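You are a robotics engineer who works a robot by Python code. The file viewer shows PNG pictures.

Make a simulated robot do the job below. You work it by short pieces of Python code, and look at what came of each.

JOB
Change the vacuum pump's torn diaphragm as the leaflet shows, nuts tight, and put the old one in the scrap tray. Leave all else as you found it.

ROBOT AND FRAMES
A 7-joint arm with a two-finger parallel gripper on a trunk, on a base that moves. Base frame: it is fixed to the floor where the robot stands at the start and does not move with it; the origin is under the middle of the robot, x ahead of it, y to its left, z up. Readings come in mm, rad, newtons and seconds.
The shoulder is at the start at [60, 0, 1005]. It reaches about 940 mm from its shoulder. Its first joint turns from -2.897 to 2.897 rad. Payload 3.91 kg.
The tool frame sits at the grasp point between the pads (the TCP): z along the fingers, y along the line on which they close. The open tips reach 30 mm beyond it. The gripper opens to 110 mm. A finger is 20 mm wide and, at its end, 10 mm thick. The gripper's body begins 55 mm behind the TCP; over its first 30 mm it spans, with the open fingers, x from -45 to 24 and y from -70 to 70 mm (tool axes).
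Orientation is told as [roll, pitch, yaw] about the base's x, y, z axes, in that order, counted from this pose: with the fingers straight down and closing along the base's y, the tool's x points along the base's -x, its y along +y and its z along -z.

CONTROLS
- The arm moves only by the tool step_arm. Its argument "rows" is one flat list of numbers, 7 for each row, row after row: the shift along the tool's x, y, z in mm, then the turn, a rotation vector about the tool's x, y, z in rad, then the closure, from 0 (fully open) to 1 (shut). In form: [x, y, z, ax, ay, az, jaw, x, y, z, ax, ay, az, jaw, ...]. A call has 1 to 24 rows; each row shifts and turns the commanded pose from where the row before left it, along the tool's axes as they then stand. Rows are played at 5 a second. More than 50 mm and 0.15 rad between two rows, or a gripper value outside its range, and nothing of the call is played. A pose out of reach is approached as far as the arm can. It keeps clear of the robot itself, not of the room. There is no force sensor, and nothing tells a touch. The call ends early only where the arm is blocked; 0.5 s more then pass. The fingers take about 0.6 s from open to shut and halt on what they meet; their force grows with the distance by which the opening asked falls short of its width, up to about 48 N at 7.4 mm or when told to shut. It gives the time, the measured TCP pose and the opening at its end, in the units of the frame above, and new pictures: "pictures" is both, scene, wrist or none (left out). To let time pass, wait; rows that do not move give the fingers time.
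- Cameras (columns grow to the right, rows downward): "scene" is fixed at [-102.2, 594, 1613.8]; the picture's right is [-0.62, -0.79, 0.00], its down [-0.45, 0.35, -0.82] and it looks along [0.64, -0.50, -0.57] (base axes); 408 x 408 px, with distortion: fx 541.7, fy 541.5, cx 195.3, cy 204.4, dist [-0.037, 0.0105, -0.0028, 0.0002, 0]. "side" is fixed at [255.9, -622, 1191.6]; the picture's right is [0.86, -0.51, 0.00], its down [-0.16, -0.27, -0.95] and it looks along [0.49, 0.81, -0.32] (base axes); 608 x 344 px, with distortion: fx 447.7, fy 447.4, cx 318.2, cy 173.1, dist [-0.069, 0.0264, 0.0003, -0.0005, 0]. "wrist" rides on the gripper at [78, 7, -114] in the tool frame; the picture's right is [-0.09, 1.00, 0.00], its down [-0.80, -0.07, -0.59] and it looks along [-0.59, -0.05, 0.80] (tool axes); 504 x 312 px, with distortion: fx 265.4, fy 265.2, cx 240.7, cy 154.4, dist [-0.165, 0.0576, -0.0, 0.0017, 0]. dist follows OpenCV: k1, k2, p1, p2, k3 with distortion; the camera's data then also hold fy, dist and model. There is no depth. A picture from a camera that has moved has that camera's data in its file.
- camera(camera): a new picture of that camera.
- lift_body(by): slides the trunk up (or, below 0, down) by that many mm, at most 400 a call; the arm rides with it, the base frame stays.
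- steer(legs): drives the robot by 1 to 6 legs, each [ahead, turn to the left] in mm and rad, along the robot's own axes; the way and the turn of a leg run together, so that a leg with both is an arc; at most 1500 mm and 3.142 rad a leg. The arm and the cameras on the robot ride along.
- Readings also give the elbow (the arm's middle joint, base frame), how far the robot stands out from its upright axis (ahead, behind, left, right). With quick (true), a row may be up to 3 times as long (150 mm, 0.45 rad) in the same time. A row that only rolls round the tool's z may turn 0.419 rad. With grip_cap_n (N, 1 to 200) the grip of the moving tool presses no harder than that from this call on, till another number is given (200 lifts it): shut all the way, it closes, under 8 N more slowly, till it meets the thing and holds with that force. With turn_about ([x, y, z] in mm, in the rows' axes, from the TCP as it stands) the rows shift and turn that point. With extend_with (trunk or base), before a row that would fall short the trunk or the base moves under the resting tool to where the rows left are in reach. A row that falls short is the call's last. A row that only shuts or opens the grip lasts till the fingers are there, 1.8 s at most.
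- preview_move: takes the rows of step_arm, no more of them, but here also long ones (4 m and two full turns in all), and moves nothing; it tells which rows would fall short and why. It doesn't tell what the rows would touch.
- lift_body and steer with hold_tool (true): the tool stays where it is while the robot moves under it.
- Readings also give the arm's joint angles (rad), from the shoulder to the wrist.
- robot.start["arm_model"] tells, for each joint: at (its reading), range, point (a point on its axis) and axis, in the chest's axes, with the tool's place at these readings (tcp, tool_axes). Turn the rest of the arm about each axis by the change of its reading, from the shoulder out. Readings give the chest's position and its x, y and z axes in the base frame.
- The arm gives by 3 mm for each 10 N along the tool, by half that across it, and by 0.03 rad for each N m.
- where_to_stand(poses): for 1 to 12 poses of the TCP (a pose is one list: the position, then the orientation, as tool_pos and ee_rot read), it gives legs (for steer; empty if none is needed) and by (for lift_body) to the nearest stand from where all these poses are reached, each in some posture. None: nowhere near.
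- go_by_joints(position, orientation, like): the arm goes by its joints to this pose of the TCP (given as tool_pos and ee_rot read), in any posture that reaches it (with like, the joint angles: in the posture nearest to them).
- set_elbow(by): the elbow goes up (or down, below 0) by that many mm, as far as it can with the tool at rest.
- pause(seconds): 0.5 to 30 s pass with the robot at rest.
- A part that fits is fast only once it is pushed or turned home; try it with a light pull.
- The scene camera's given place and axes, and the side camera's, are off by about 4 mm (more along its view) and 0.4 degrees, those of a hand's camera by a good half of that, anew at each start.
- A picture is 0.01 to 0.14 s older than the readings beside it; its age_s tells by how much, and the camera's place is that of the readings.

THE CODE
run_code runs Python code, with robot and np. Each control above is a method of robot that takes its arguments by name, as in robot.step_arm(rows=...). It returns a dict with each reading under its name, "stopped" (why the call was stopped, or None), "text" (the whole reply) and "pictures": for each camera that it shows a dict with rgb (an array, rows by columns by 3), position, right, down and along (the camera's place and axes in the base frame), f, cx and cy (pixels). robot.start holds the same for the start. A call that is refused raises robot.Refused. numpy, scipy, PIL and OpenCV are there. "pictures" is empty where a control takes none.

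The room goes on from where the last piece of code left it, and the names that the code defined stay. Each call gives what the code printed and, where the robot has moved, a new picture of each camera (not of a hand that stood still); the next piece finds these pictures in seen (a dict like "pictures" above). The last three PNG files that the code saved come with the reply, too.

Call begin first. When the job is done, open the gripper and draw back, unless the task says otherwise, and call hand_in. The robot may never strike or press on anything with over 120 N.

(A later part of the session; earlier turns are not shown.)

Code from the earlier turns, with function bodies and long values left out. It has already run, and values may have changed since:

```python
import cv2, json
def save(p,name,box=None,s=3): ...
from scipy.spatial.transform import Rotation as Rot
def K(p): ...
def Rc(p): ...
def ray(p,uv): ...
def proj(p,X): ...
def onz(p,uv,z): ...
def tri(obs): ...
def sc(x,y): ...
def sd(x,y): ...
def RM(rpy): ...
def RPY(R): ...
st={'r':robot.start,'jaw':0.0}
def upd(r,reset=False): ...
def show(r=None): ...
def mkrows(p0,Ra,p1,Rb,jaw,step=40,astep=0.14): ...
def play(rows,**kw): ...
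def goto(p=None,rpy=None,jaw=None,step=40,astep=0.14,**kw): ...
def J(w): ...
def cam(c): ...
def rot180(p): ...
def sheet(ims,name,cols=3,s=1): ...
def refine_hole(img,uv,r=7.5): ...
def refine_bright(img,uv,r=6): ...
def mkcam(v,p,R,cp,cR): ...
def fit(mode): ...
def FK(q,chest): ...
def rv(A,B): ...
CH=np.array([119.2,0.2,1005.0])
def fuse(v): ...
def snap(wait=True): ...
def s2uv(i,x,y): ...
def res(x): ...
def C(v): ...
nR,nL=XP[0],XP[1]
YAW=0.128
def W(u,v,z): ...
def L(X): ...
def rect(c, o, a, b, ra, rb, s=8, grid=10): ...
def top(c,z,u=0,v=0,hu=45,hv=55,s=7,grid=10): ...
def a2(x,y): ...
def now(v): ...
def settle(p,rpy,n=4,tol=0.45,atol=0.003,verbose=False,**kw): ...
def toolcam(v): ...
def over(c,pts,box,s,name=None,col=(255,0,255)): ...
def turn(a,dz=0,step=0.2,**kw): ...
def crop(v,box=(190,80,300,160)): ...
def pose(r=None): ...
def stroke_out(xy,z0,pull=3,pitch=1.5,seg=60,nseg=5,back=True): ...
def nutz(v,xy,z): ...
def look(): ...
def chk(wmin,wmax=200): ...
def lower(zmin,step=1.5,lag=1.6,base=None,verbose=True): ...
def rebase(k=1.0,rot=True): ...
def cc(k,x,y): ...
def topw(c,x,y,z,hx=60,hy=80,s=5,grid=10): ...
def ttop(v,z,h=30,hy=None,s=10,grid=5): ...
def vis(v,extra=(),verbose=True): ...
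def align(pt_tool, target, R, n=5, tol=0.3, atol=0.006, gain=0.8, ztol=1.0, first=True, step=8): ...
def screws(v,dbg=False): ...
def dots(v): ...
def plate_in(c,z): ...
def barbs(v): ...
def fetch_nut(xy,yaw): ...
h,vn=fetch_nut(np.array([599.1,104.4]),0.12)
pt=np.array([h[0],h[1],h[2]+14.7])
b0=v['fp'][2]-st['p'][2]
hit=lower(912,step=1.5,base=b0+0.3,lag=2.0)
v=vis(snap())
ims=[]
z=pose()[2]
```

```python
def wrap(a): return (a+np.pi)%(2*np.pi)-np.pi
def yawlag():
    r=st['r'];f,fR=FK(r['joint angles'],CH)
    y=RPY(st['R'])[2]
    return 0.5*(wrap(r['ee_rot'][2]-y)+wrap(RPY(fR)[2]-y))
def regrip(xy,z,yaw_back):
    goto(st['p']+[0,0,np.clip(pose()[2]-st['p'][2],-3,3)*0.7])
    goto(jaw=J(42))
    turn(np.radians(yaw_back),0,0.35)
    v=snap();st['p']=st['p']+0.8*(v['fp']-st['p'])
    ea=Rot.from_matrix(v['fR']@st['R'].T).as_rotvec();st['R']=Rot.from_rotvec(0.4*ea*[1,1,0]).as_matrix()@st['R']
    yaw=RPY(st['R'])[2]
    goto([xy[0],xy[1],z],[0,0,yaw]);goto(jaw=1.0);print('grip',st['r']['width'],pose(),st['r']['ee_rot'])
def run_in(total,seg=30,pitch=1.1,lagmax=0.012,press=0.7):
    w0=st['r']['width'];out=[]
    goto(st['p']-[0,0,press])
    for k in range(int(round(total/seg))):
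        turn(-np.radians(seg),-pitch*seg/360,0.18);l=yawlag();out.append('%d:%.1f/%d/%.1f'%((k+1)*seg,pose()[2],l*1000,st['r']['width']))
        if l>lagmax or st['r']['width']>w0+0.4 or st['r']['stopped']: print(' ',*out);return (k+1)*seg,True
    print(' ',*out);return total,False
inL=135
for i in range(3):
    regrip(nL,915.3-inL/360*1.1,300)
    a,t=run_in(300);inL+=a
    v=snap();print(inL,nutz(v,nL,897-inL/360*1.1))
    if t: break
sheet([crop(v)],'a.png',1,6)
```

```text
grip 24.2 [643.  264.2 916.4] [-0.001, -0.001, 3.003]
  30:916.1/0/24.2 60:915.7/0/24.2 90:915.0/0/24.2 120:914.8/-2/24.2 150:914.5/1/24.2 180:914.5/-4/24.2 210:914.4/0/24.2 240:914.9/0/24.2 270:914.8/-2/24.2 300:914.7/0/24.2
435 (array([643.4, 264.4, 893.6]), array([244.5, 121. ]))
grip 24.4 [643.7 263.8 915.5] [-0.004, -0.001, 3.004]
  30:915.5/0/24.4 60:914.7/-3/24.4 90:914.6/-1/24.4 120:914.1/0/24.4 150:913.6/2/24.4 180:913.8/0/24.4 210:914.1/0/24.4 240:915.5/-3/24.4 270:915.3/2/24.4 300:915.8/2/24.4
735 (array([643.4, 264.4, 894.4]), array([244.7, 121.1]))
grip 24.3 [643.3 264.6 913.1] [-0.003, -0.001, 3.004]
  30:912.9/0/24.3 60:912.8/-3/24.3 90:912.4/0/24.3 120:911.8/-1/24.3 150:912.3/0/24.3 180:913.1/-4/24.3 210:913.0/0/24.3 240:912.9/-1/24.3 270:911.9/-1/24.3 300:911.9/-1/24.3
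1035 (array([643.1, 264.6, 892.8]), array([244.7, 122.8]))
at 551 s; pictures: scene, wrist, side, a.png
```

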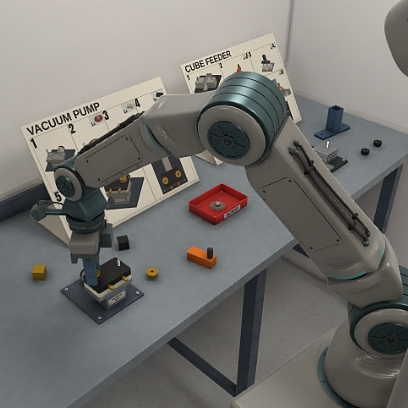

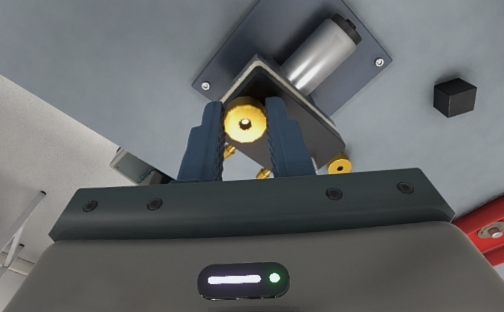

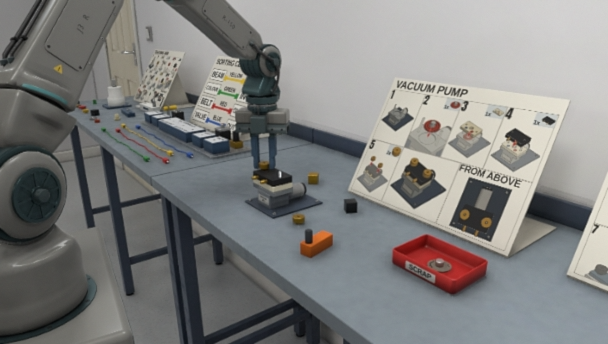

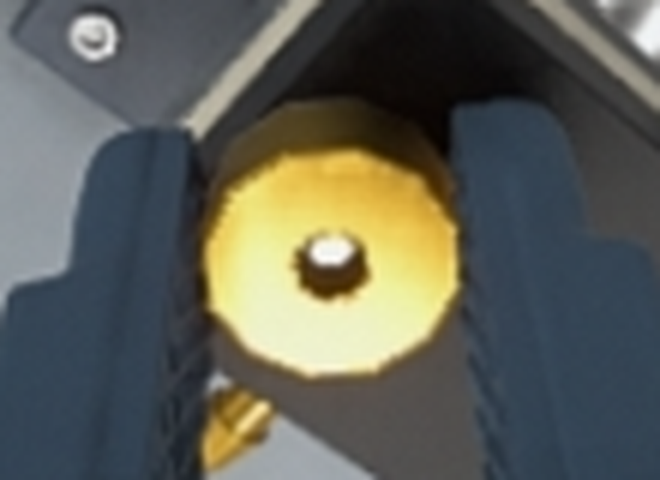

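```python
ims=[]
for i in range(2):
    regrip(nL,911.8,300)
    v=snap();ims.append(crop(v))
    a,t=run_in(300,seg=20,lagmax=0.008);inL+=a
    v=snap();print(inL,t,nutz(v,nL,893));ims.append(crop(v))
    if t: break
sheet(ims,'a.png',2,6)
```

```text
grip 24.4 [643.2 264.5 912.6] [-0.004, 0.0, 3.007]
  20:912.5/-1/24.4 40:912.3/0/24.4 60:912.4/0/24.4 80:912.3/-2/24.4 100:912.3/-1/24.4 120:912.4/2/24.4 140:912.1/1/24.4 160:912.5/0/24.4 180:912.6/0/24.4 200:912.1/0/24.4 220:912.0/0/24.4 240:912.3/-1/24.4 260:912.2/0/24.4 280:912.1/1/24.4 300:912.4/-1/24.4
1335 False (array([643.5, 264.3, 894.2]), array([244.7, 122.5]))
grip 24.1 [643.2 264.2 911.9] [-0.003, 0.002, 3.007]
  20:912.0/1/24.0 40:912.0/-3/24.0 60:911.6/2/24.0 80:911.9/0/24.0 100:911.3/-2/24.1 120:911.7/3/24.1 140:911.3/2/24.1 160:912.1/4/24.1 180:912.0/5/24.1 200:912.1/10/24.1
1535 True (array([643.7, 263.7, 891.2]), array([244.8, 122.8]))
at 584 s; pictures: scene, wrist, side, a.png
```

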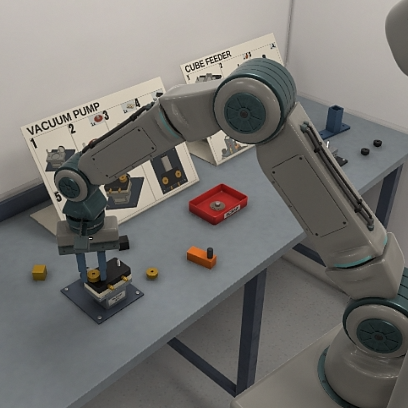

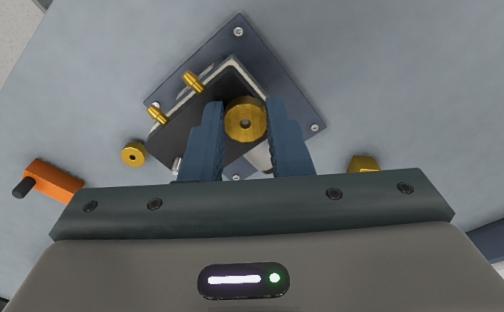

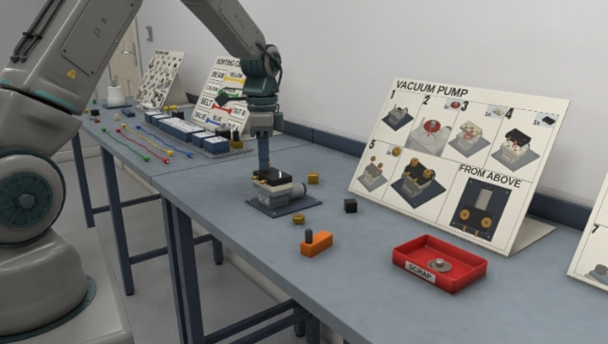

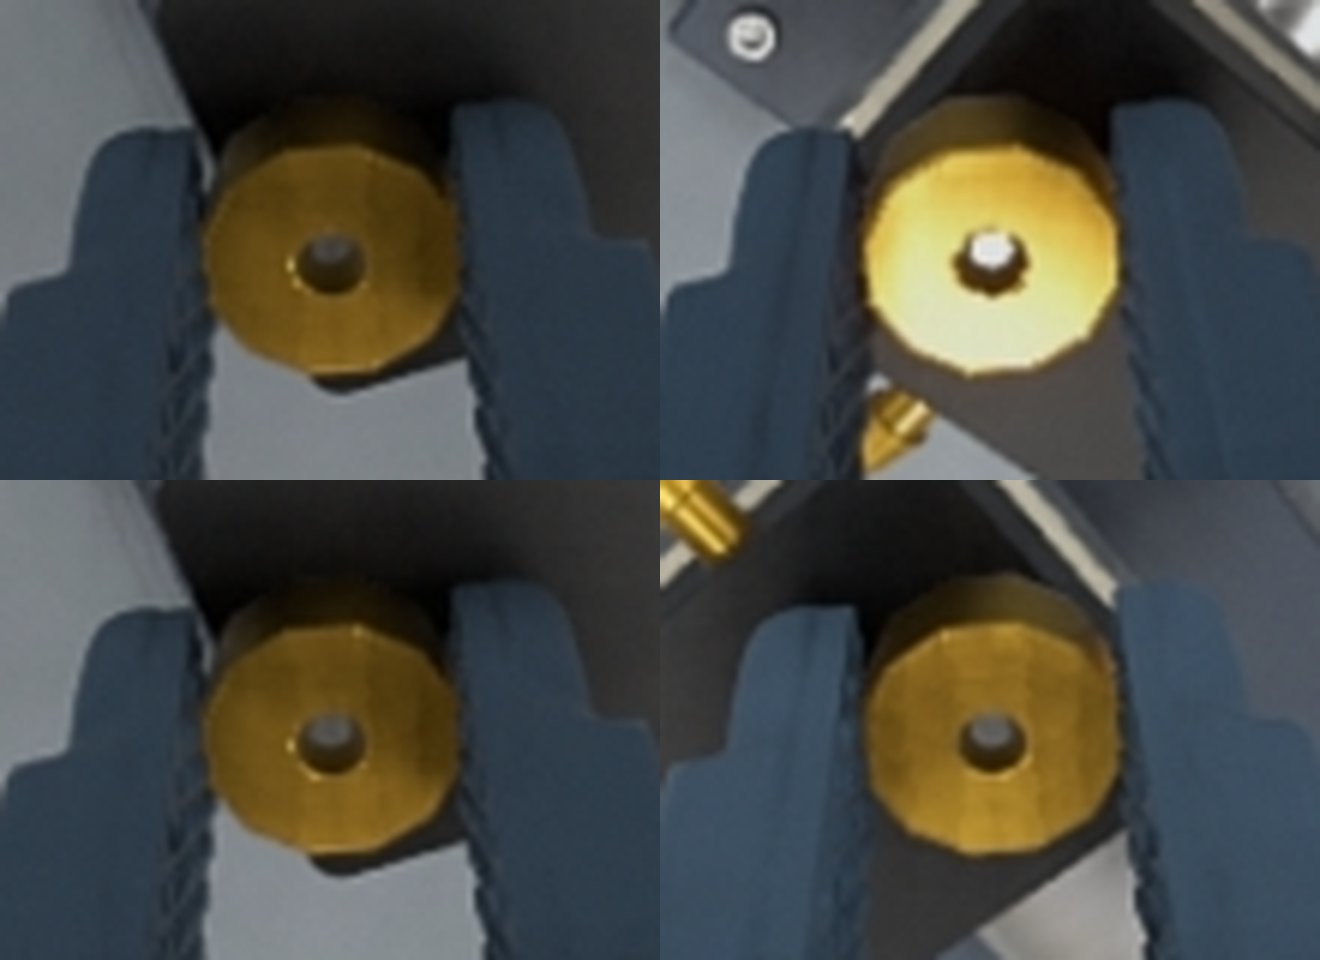

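```python
yawL=RPY(st['R'])[2];print(yawL)
goto(st['p']+[0,0,np.clip(pose()[2]-st['p'][2],-3,3)*0.7]);goto(jaw=J(42));goto(st['p']+[0,0,32],step=12);v=rebase()
h,vn=fetch_nut(np.array([653.1,123.4]),0.125-np.pi/2)
goto([nR[0],nR[1],940],[0,0,YAW],step=25);chk(22,27)
pt=np.array([h[0]+0.3,h[1],h[2]+14.7])
v=align(pt,W(0.0,-31,892.5),[0,0,YAW],n=5,tol=0.3);chk(22,27)
a=crop(v,(170,30,330,170))
b0=v['fp'][2]-st['p'][2];print('base',b0)
hit=lower(911,step=1.5,base=b0+0.3,lag=2.0);print(hit)
v=vis(snap());now(v);print(L(v['fp']+v['fR']@h),refine_hole(v['rgb'],(245,123)))
sheet([a,crop(v,(170,30,330,170))],'a.png',2,4.5)
```

```text
-0.482865675314579
nut at [652.6 123.2 814.7]
fused [652.56, 123.11, 842.78] pump [-9.37, -109.86, 842.78] rpy [-0.0029, -0.0047, -1.447] w 40.1 q [-0.361, 0.597, -0.133, 1.883, 0.112, 0.672, 1.609]
fused [653.33, 122.87, 832.86] pump [-8.63, -110.2, 832.86] rpy [0.0035, 0.0003, -1.4466] w 40.1 q [-0.353, 0.613, -0.126, 1.89, 0.12, 0.642, 1.6]
fused [653.34, 123.14, 832.69] pump [-8.6, -109.93, 832.69] rpy [0.0034, 0.0002, -1.4462] w 24.2 q [-0.354, 0.613, -0.126, 1.89, 0.12, 0.642, 1.6]
hole in hand [-0.07, -0.1, 17.99]
 err uvz [-0.54, 1.52, -1.56] ang [2.1, 0.6, 1.5] n 4
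 err uvz [-0.5, -0.0, 0.0] ang [1.5, 1.3, 1.2] n 4
 err uvz [-0.49, -0.02, -0.02] ang [1.5, 1.3, 1.1] n 4
 err uvz [0.71, -0.21, -0.97] ang [1.8, 0.8, 0.9] n 4
 err uvz [0.07, 0.45, 0.35] ang [1.9, 0.8, 2.1] n 4
base -0.35019446537728527
  cmdz 923.7 [651.2 203.1 922. ] lag -1.59 24.2 [-0.002, 0.0, 0.125]
  cmdz 922.2 [652.4 203.3 920.4] lag -1.77 24.2 [-0.002, 0.0, 0.125]
  cmdz 920.7 [651.6 203.7 919.1] lag -1.53 24.2 [-0.002, 0.0, 0.125]
  cmdz 919.2 [651.7 203.8 917.7] lag -1.41 24.2 [-0.002, 0.0, 0.125]
  cmdz 917.7 [652.  203.7 916.3] lag -1.36 24.2 [-0.002, 0.0, 0.125]
  cmdz 916.2 [651.5 203.1 914.7] lag -1.46 24.2 [-0.002, 0.0, 0.125]
  cmdz 914.7 [651.6 202.5 913.8] lag -0.81 24.3 [-0.002, 0.0, 0.125]
  cmdz 913.2 [651.4 202.9 913.8] lag 0.69 24.2 [-0.002, 0.0, 0.125]
  cmdz 911.7 [651.9 203.1 914.2] lag 2.54 24.2 [-0.002, 0.0, 0.125]
True
  vis n 4 corr [0.07, -0.57, 0.36] rms 0.96
fused [652.12, 202.58, 914.48] pump [0.33, -30.98, 914.48] rpy [-0.0013, -0.001, 0.1266] w 24.2 q [-0.239, 0.532, 0.225, 1.749, -0.15, 0.876, 0.401]
[  0.4 -31.1 896.5] [244.6 123.2]
at 612 s; pictures: scene, wrist, side, a.png
```

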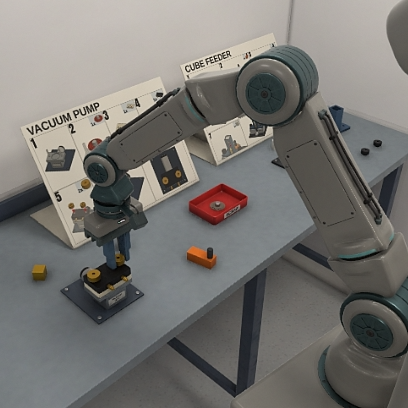

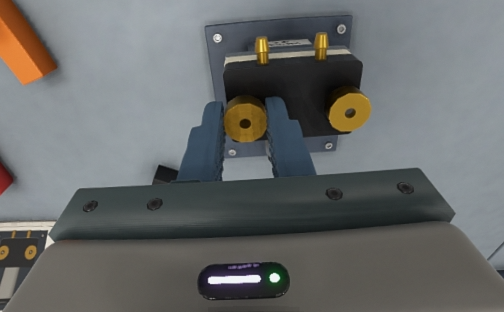

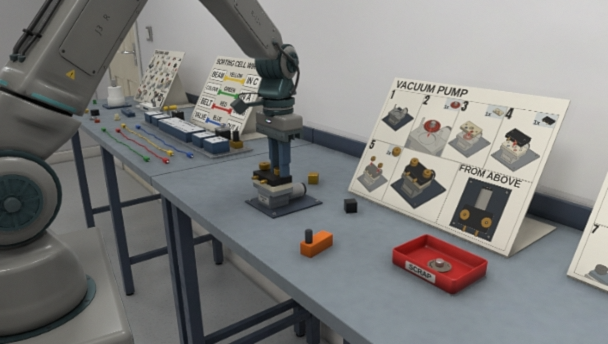

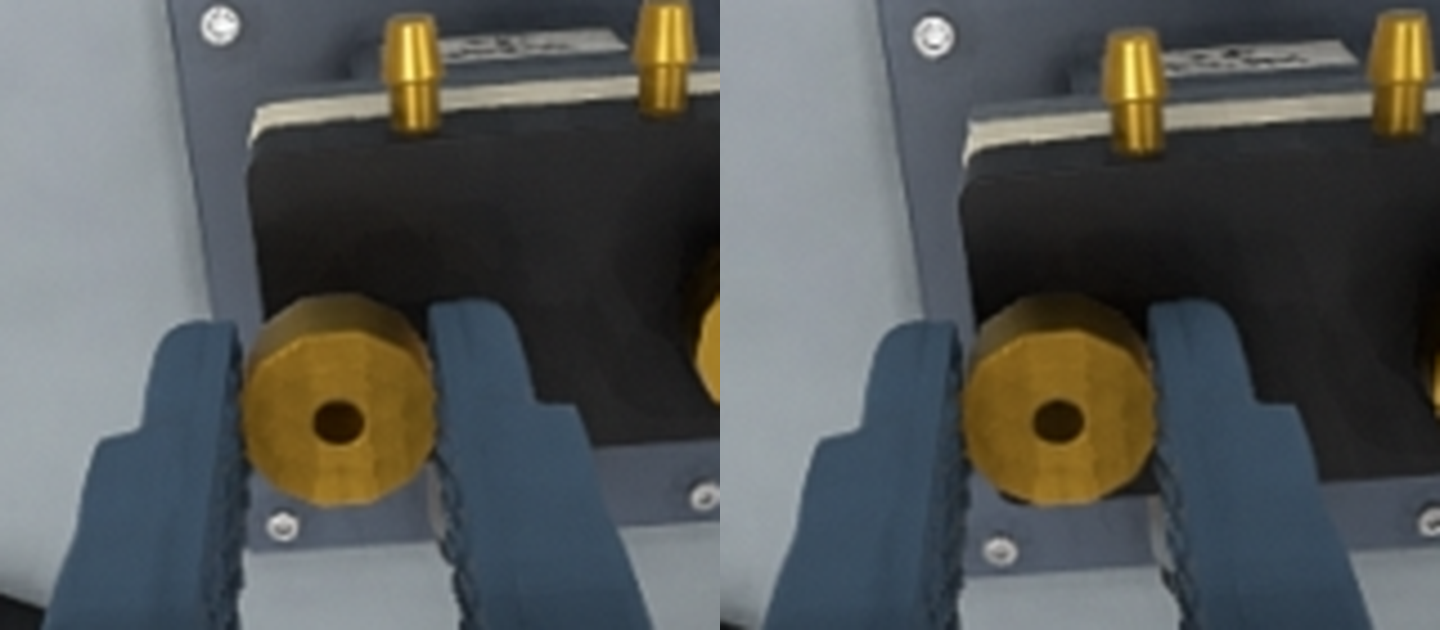

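```python
for k in range(3):
    turn(-np.radians(45),-0.15,0.13);print(45*(k+1),pose(),st['r']['width'],st['r']['ee_rot'],'cmd',RPY(st['R'])[2].round(3))
ims=[];v0=look()
z=pose()[2]
goto(st['p']+[0,0,z-st['p'][2]+1]);look()
goto(st['p']+[0,0,2]);v=look()
caught=v['fp'][2]-v0['fp'][2]<1.5;print('caught',caught)
inR=135
if caught:
    for i in range(3):
        regrip(nR,914.5-inR/360*1.0,300)
        a,t=run_in(300,seg=60);inR+=a
        v=snap();print(inR,nutz(v,nR,897-inR/360*1.0));ims.append(crop(v))
        if t: break
sheet(ims,'a.png',3,4.5)
```

```text
45 [652.2 202.5 913.7] 24.2 [-0.001, 0.001, -0.654] cmd -0.657
90 [651.6 202.3 913.4] 24.2 [-0.002, 0.001, -1.443] cmd -1.443
135 [651.8 202.3 913.8] 24.2 [0.0, 0.001, -2.225] cmd -2.228
cmd [652.  202.7 911.2] pos [652.1 202.4 913.6] w 24.2 hole [244.54, 123.32] rpy [-0.0014, -0.0004, -2.2246]
cmd [652.  202.7 914.8] pos [651.9 202.7 913.7] w 24.2 hole [244.52, 123.65] rpy [-0.0013, -0.0014, -2.2237]
cmd [652.  202.7 916.8] pos [651.9 202.7 913.7] w 24.2 hole [244.46, 123.6] rpy [-0.0014, -0.0016, -2.2237]
caught True
grip 24.0 [651.5 202.9 914. ] [-0.002, 0.001, 3.004]
  60:913.6/0/24.0 120:914.0/-1/24.0 180:913.4/-3/24.0 240:913.3/-3/24.0 300:913.1/-7/24.0
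435 (array([651.7, 202.7, 895. ]), array([244.9, 123.9]))
grip 24.2 [651.2 202.9 913.3] [-0.006, 0.002, 3.008]
  60:913.0/0/24.2 120:912.9/1/24.1 180:912.0/0/24.1 240:912.0/0/24.1 300:912.0/-3/24.1
735 (array([651.2, 203.1, 894.7]), array([244.6, 123.7]))
grip 24.1 [651.1 202.9 912.7] [0.0, -0.006, 3.007]
  60:912.6/-6/24.0 120:912.5/-2/24.0 180:912.3/0/24.0 240:911.5/-3/24.0 300:911.0/-5/24.0
1035 (array([651.4, 203. , 893.5]), array([244.6, 123. ]))
at 664 s; pictures: scene, wrist, side, a.png
```

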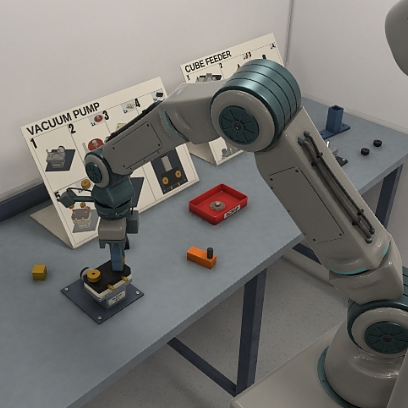

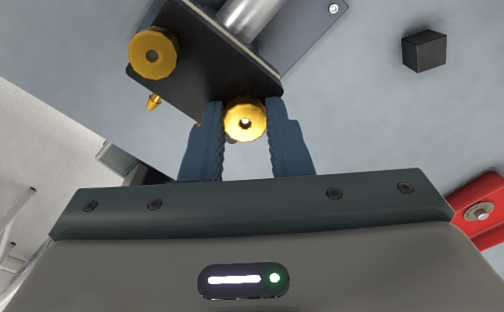

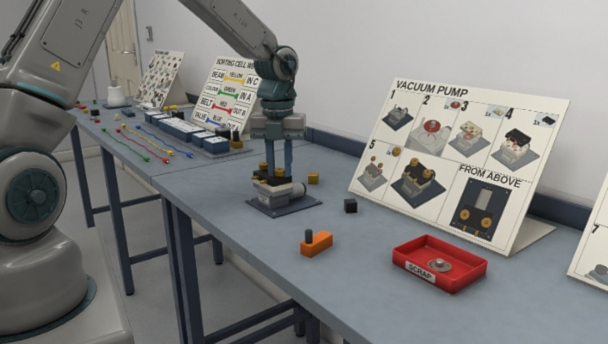

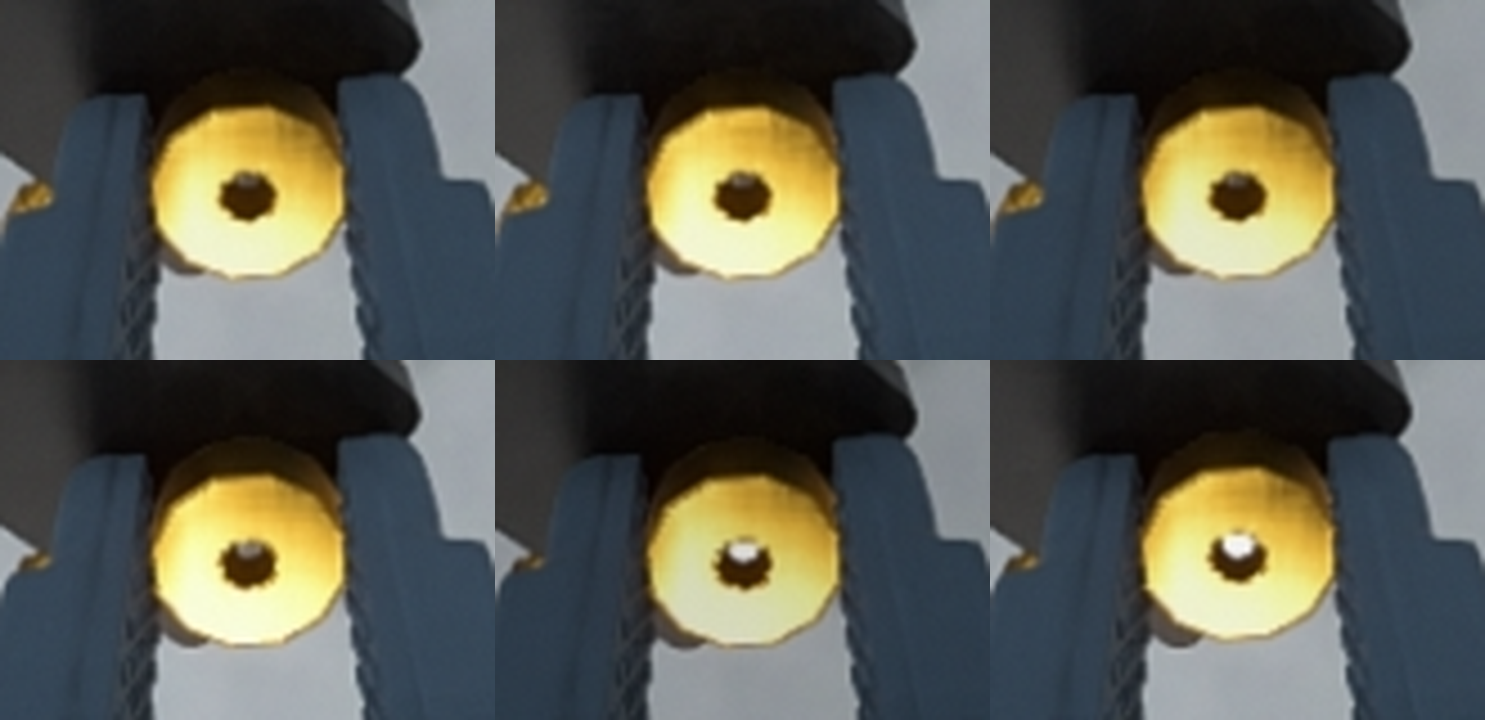

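```python
ims=[]
for i in range(2):
    regrip(nR,911.3,300)
    v=snap();ims.append(crop(v))
    a,t=run_in(300,seg=60 if i==0 else 20,lagmax=0.008);inR+=a
    v=snap();print(inR,t,nutz(v,nR,893));ims.append(crop(v))
    if t: break
sheet(ims,'a.png',2,6)
```

```text
grip 24.1 [651.2 203.2 911.5] [-0.005, 0.002, 3.006]
  60:911.4/3/24.0 120:910.9/0/24.0 180:911.7/1/24.0 240:911.6/2/24.0 300:911.1/0/24.0
1335 False (array([651.4, 203. , 893.5]), array([244.6, 122.7]))
grip 23.8 [651.1 203.  910.9] [0.001, 0.0, 3.008]
  20:911.2/0/23.7 40:911.0/-1/23.7 60:910.6/-5/23.7 80:910.8/0/23.7 100:910.9/2/23.7 120:910.5/1/23.7 140:910.5/0/23.7 160:910.3/4/23.7 180:910.6/5/23.7 200:910.6/5/23.8 220:910.5/6/23.8 240:910.3/11/23.8
1575 True (array([651.8, 202.6, 890.5]), array([245. , 122.5]))
at 695 s; pictures: scene, wrist, side, a.png
```

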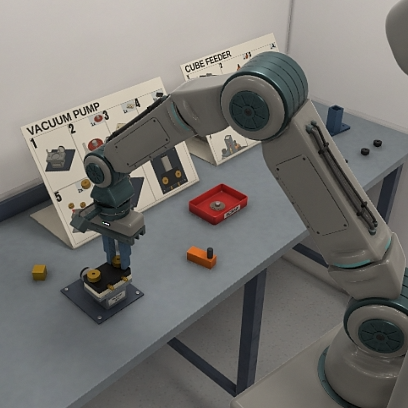

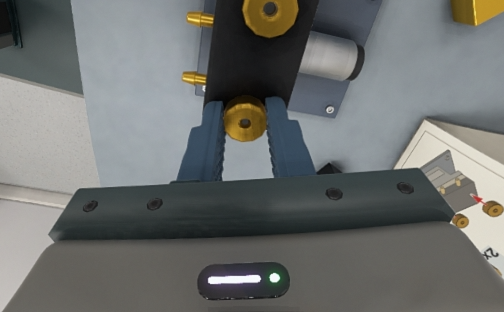

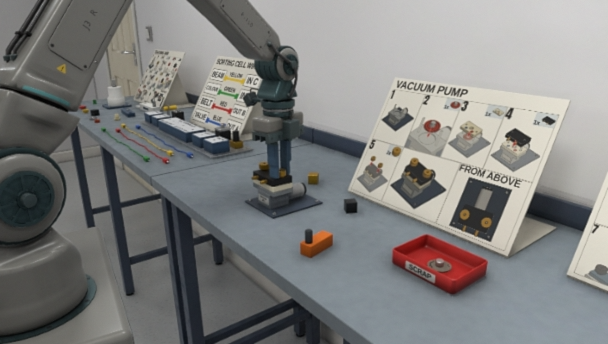

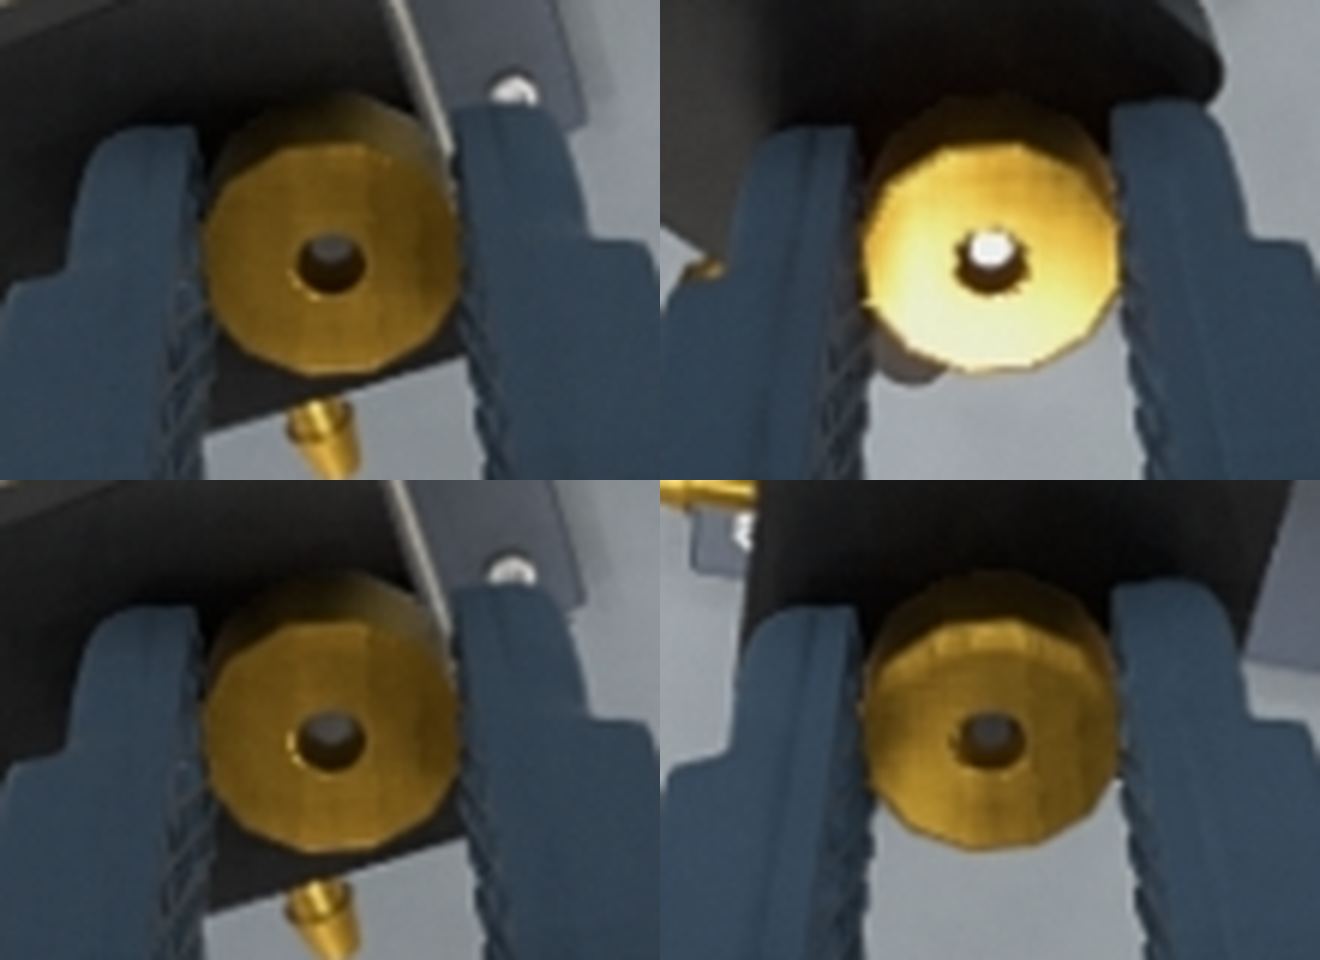

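```python
def nutang(v,z=None):
    # angle of the 12-gon in the tool frame (deg, mod 30; 0 = flats on the pads), from the far half of its outline
    c=toolcam(v);uv=refine_hole(v['rgb'],(245,122.5));X=onz(c,uv,18.5)
    im=cv2.resize(v['rgb'],None,fx=4,fy=4,interpolation=cv2.INTER_CUBIC).astype('f');y=im[...,0]-im[...,2]
    th=np.radians(np.arange(120,241,2.));rr=np.arange(10,15.5,0.05);R_=[]
    for t in th:
        p=(proj(c,X+np.outer(rr,[np.cos(t),np.sin(t),0]))+.5)*4-.5
        s=cv2.remap(y,p[None,:,0].astype('f'),p[None,:,1].astype('f'),cv2.INTER_LINEAR)[0]
        thr=(s[:10].mean()+s[-10:].mean())/2;R_.append(rr[np.argmax(s<thr)])
    A=np.stack([np.ones_like(th),np.cos(th),np.sin(th),np.cos(2*th),np.sin(2*th),np.cos(12*th),np.sin(12*th)],1)
    k=np.linalg.lstsq(A,np.array(R_),rcond=None)[0]
    return round(np.degrees(np.arctan2(-k[6],-k[5]))/12,1),round(float(np.hypot(k[5],k[6])),2)
print(nutang(v))
ims=[]
def tighten(n,step=5,lagmax=0.028):
    w0=st['r']['width']
    for k in range(n):
        turn(-np.radians(step),0,0.1);v=snap();l=yawlag();na=nutang(v);ims.append(crop(v))
        print((k+1)*step,'lag',round(l*1000,1),'w',v['w'],'nut in hand',na,'z',v['fp'][2].round(1),'yaw',RPY(st['R'])[2].round(3))
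        if l>lagmax or v['w']>w0+0.35 or abs(na[0])>6: break
    return v
v=tighten(6)
sheet(ims,'a.png',3,4.5)
```

```text
(np.float64(-0.7), 0.12)
5 lag 6.2 w 23.8 nut in hand (np.float64(-1.2), 0.12) z 910.6 yaw -1.268
10 lag 5.2 w 23.8 nut in hand (np.float64(-1.9), 0.13) z 910.6 yaw -1.356
15 lag 5.8 w 23.8 nut in hand (np.float64(-1.9), 0.11) z 910.7 yaw -1.443
20 lag 5.5 w 23.8 nut in hand (np.float64(-2.8), 0.13) z 911.0 yaw -1.53
25 lag 3.9 w 24.0 nut in hand (np.float64(-3.0), 0.13) z 910.7 yaw -1.617
30 lag 8.4 w 24.0 nut in hand (np.float64(-3.6), 0.14) z 910.5 yaw -1.705
at 702 s; pictures: scene, wrist, side, a.png
```

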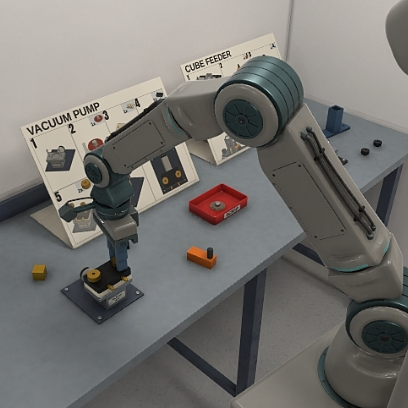

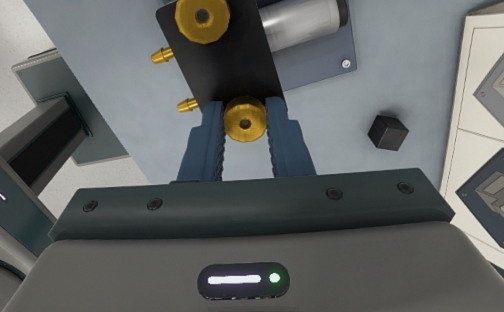

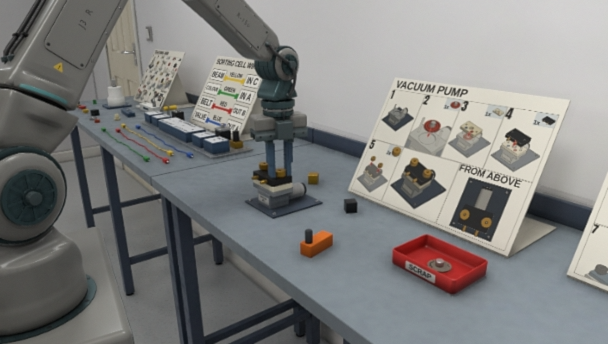

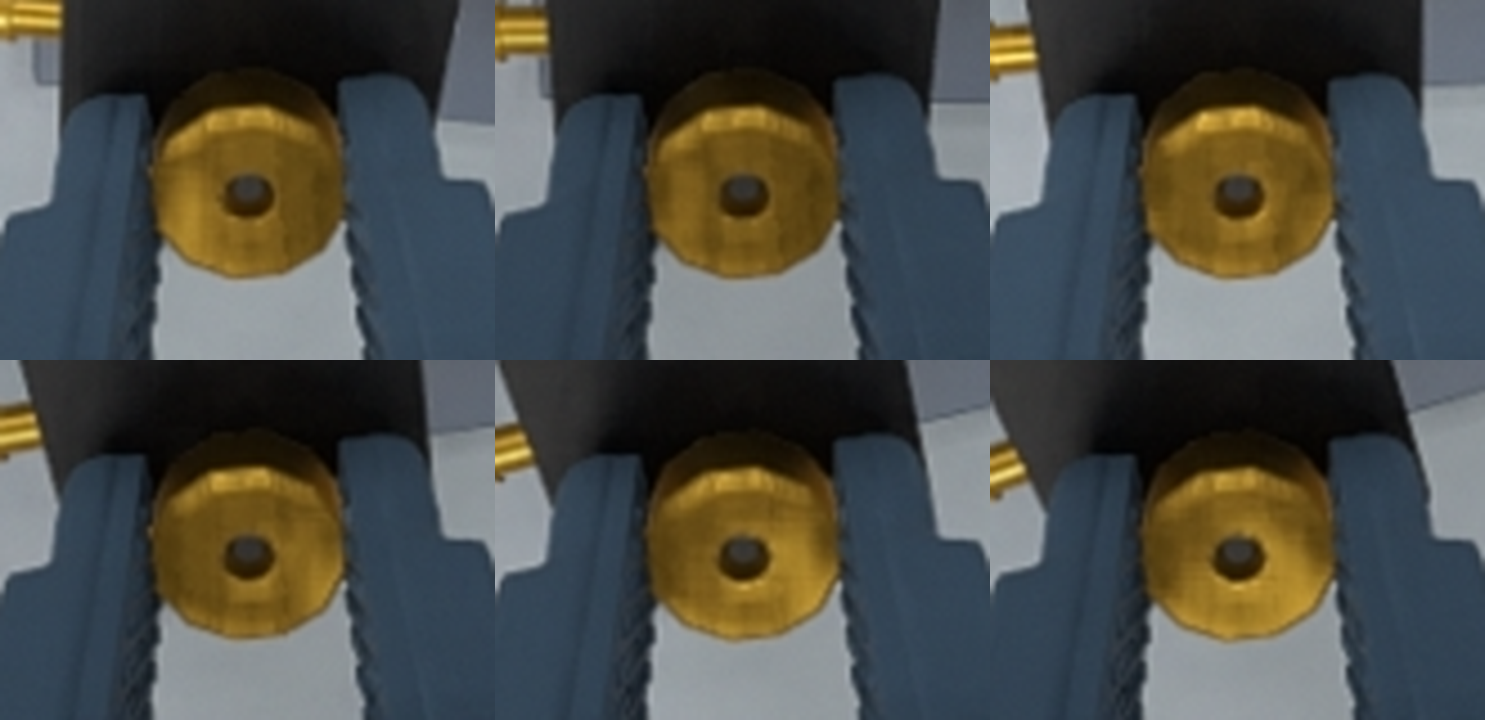

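```python
inR+=27
regrip(nR,910.5,183);v=snap();print(nutang(v))
ims=[];v=tighten(12,step=8)
sheet(ims,'a.png',4,3.4)
```

```text
grip 24.2 [651.1 202.4 909.9] [0.0, 0.002, 1.491]
(np.float64(-1.0), 0.12)
8 lag 9.7 w 24.1 nut in hand (np.float64(-4.0), 0.14) z 910.4 yaw 1.35
16 lag 1.3 w 24.1 nut in hand (np.float64(-4.2), 0.14) z 910.3 yaw 1.21
24 lag 9.1 w 24.2 nut in hand (np.float64(-5.0), 0.15) z 910.1 yaw 1.07
32 lag 8.8 w 24.7 nut in hand (np.float64(-12.2), 0.14) z 910.5 yaw 0.931
at 713 s; pictures: scene, wrist, side, a.png
```

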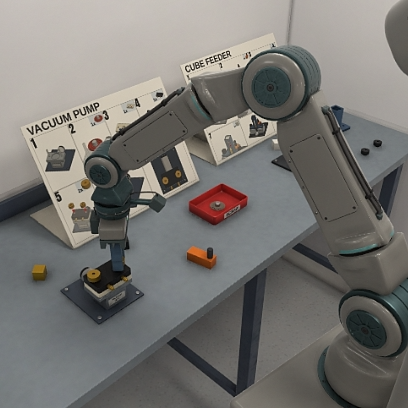

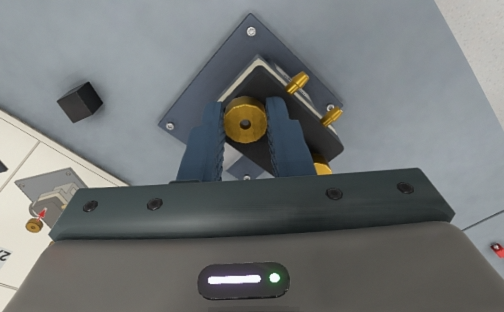

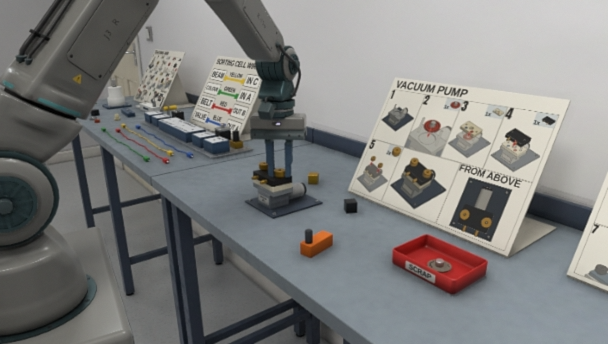

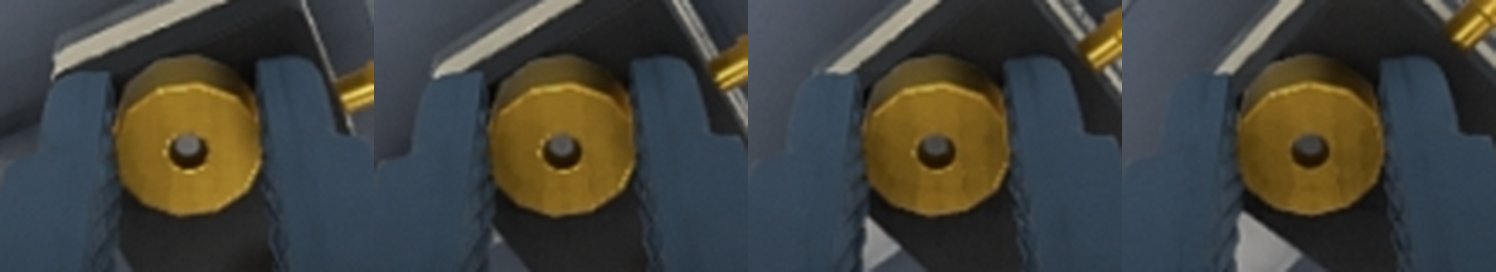

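```python
def tighten2(n,step=6):
    for k in range(n):
        turn(-np.radians(step),0,0.11);v=snap();l=yawlag();na=nutang(v);ims.append(crop(v))
        wa=(np.degrees(RPY(v['fR'])[2])-na[0])%30
        print((k+1)*step,'lag',round(l*1000,1),'w',v['w'],'in hand',na,'world angle mod 30: %.1f'%wa,'z',v['fp'][2].round(1))
        if l>0.04: break
    return v
ims=[];v=tighten2(8)
sheet(ims,'a.png',4,3.4)
```

```text
6 lag 6.0 w 24.7 in hand (np.float64(12.4), 0.16) world angle mod 30: 5.3 z 910.5
12 lag 3.2 w 24.7 in hand (np.float64(6.6), 0.14) world angle mod 30: 4.9 z 910.8
18 lag 5.0 w 24.3 in hand (np.float64(0.6), 0.11) world angle mod 30: 5.0 z 910.6
24 lag 5.2 w 24.1 in hand (np.float64(-4.5), 0.13) world angle mod 30: 4.2 z 910.8
30 lag 7.9 w 24.5 in hand (np.float64(-9.4), 0.15) world angle mod 30: 3.2 z 911.1
36 lag 7.9 w 24.7 in hand (np.float64(-13.5), 0.16) world angle mod 30: 1.3 z 910.9
42 lag 1.4 w 24.6 in hand (np.float64(9.9), 0.16) world angle mod 30: 1.5 z 911.3
48 lag 1.0 w 24.4 in hand (np.float64(5.2), 0.1) world angle mod 30: 0.2 z 911.2
at 721 s; pictures: scene, wrist, side, a.png
```

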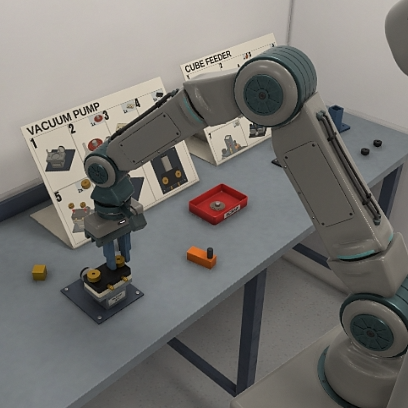

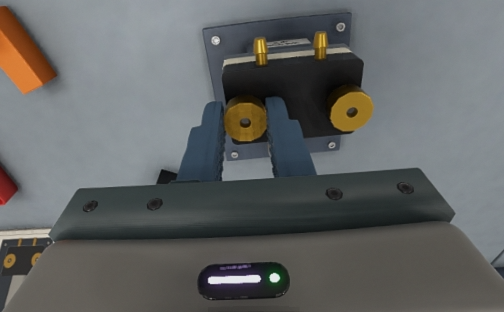

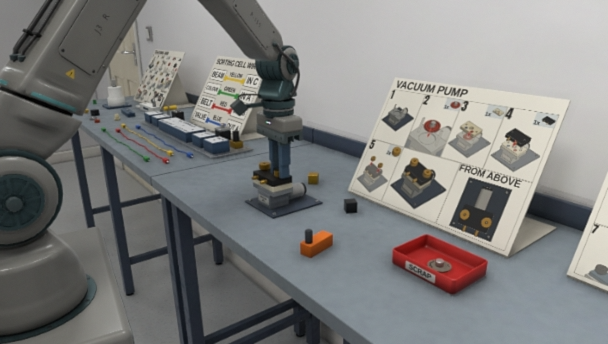

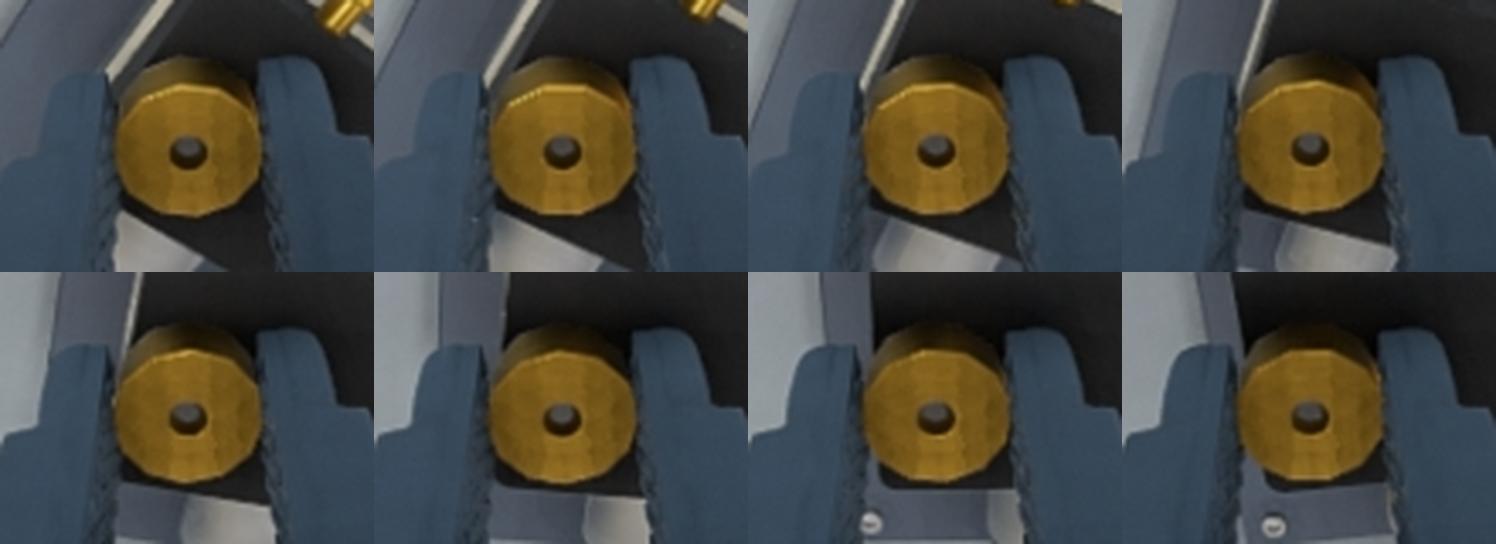

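```python
regrip(nR,909.8,85);v=snap();print(nutang(v),(np.degrees(RPY(v['fR'])[2])-nutang(v)[0])%30)
goto(st['p']-[0,0,0.5])
ims=[];v=tighten2(8,step=12)
sheet(ims,'a.png',4,3.4)
```

```text
grip 24.3 [651.2 202.  909. ] [0.002, -0.001, 1.571]
(np.float64(-1.0), 0.14) 1.1248600124737465
12 lag 6.0 w 24.8 in hand (np.float64(-10.7), 0.15) world angle mod 30: 29.4 z 909.2
24 lag -0.5 w 24.6 in hand (np.float64(7.2), 0.15) world angle mod 30: 29.1 z 909.3
36 lag 10.4 w 24.3 in hand (np.float64(-4.1), 0.13) world angle mod 30: 29.0 z 909.2
48 lag 4.1 w 24.7 in hand (np.float64(-14.9), 0.14) world angle mod 30: 27.5 z 909.2
60 lag 1.3 w 24.2 in hand (np.float64(4.0), 0.13) world angle mod 30: 26.4 z 909.0
72 lag 9.7 w 24.5 in hand (np.float64(-7.3), 0.13) world angle mod 30: 26.2 z 908.7
84 lag 5.5 w 24.7 in hand (np.float64(12.6), 0.12) world angle mod 30: 24.0 z 908.6
96 lag 4.3 w 24.1 in hand (np.float64(-0.1), 0.16) world angle mod 30: 24.7 z 908.5
at 737 s; pictures: scene, wrist, side, a.png
```

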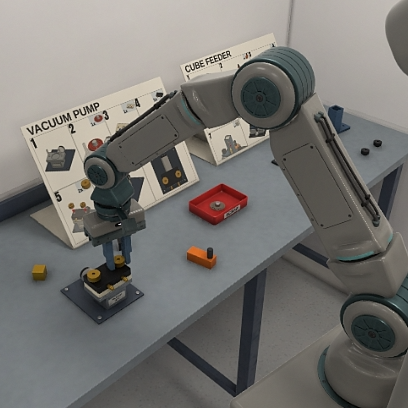

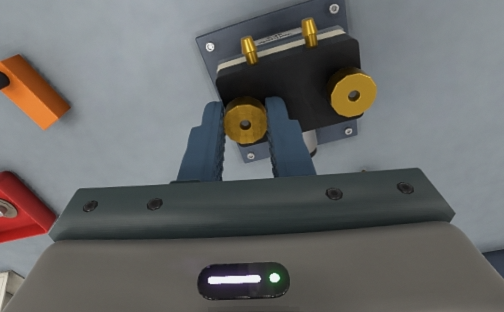

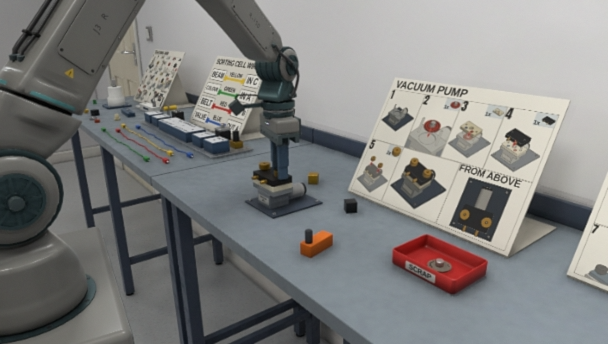

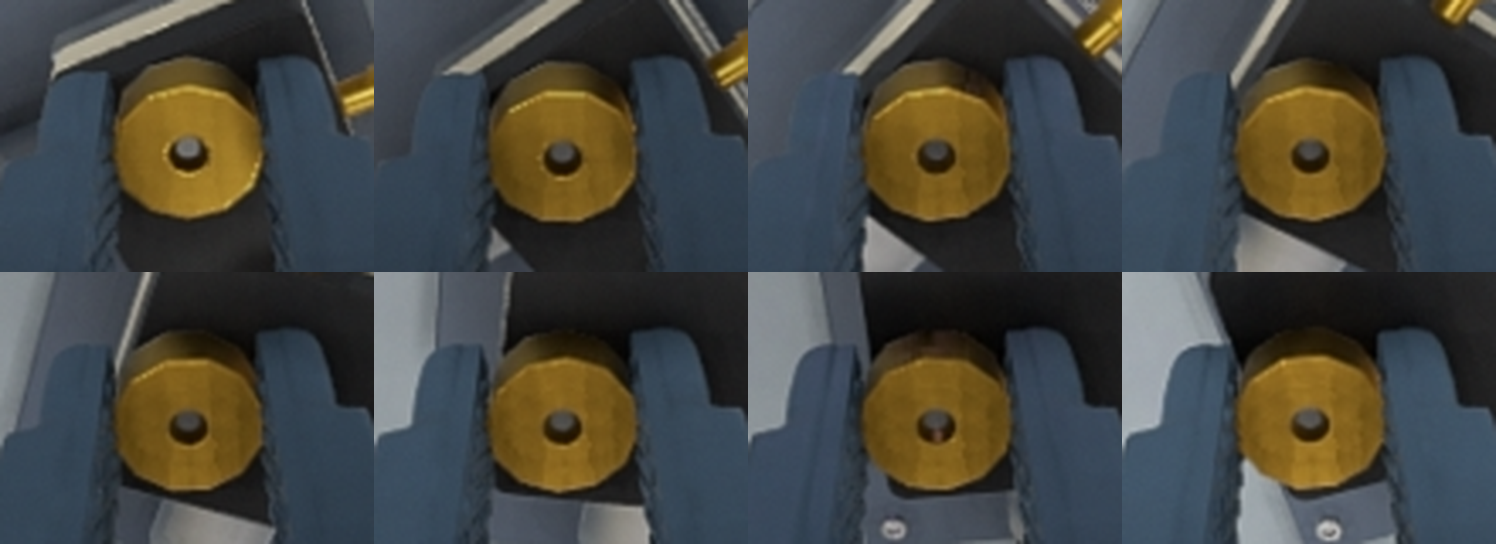

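```python
goto(st['p']+[0,0,np.clip(pose()[2]-st['p'][2],-3,3)*0.7]);goto(jaw=J(42));goto(st['p']+[0,0,32],step=12);v=rebase()
yl=yawL+np.radians(151)
goto([nL[0],nL[1],940],[0,0,yl]);v=settle([nL[0],nL[1],925],[0,0,yl],n=2,step=10)
v=settle([nL[0],nL[1],910.3],[0,0,yl],n=2,step=6,tol=0.8)
goto(jaw=1.0);v=snap();now(v);chk(22,27);print(nutang(v),(np.degrees(RPY(v['fR'])[2])-nutang(v)[0])%30)
ims=[];v=tighten2(16,step=10)
sheet(ims,'a.png',4,3.4)
```

```text
fused [643.86, 263.26, 924.31] pump [-0.11, 30.25, 924.31] rpy [-0.0028, 0.0005, 2.1489] w 42.2 q [-0.063, 0.635, 0.642, 1.667, -0.442, 0.986, -1.29]
fused [644.31, 263.62, 910.56] pump [0.39, 30.56, 910.56] rpy [-0.0032, 0.001, 2.1488] w 42.2 q [-0.072, 0.654, 0.63, 1.677, -0.456, 0.958, -1.279]
fused [643.97, 264.11, 910.43] pump [0.1, 31.08, 910.43] rpy [0.0063, 0.0017, 2.1486] w 24.1 q [-0.075, 0.658, 0.63, 1.672, -0.454, 0.969, -1.279]
(np.float64(-0.6), 0.12) 3.7065940456636923
10 lag 7.6 w 24.1 in hand (np.float64(-0.4), 0.13) world angle mod 30: 24.2 z 910.6
20 lag 3.3 w 24.1 in hand (np.float64(-0.7), 0.12) world angle mod 30: 14.2 z 910.3
30 lag 6.3 w 24.1 in hand (np.float64(-0.8), 0.13) world angle mod 30: 4.5 z 910.4
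40 lag 4.2 w 24.1 in hand (np.float64(-1.1), 0.13) world angle mod 30: 24.7 z 910.1
50 lag 6.8 w 24.1 in hand (np.float64(-1.0), 0.12) world angle mod 30: 14.7 z 910.6
60 lag 4.9 w 24.1 in hand (np.float64(-0.6), 0.13) world angle mod 30: 4.2 z 910.6
70 lag 10.6 w 24.1 in hand (np.float64(-3.2), 0.13) world angle mod 30: 27.2 z 910.6
80 lag 9.9 w 24.1 in hand (np.float64(-3.7), 0.11) world angle mod 30: 17.6 z 910.9
90 lag 16.8 w 24.2 in hand (np.float64(-6.5), 0.15) world angle mod 30: 10.8 z 911.0
100 lag 5.8 w 24.6 in hand (np.float64(13.3), 0.13) world angle mod 30: 10.3 z 910.5
110 lag -0.4 w 24.2 in hand (np.float64(3.7), 0.12) world angle mod 30: 9.6 z 910.6
120 lag 13.9 w 24.3 in hand (np.float64(-5.1), 0.12) world angle mod 30: 9.3 z 910.8
130 lag 5.0 w 24.7 in hand (np.float64(13.3), 0.16) world angle mod 30: 10.4 z 910.3
140 lag 0.6 w 24.1 in hand (np.float64(4.0), 0.12) world angle mod 30: 9.3 z 910.0
150 lag 14.8 w 24.5 in hand (np.float64(-6.7), 0.12) world angle mod 30: 10.9 z 910.4
160 lag 2.6 w 24.7 in hand (np.float64(13.2), 0.15) world angle mod 30: 10.2 z 910.2
at 770 s; pictures: scene, wrist, side, a.png
```

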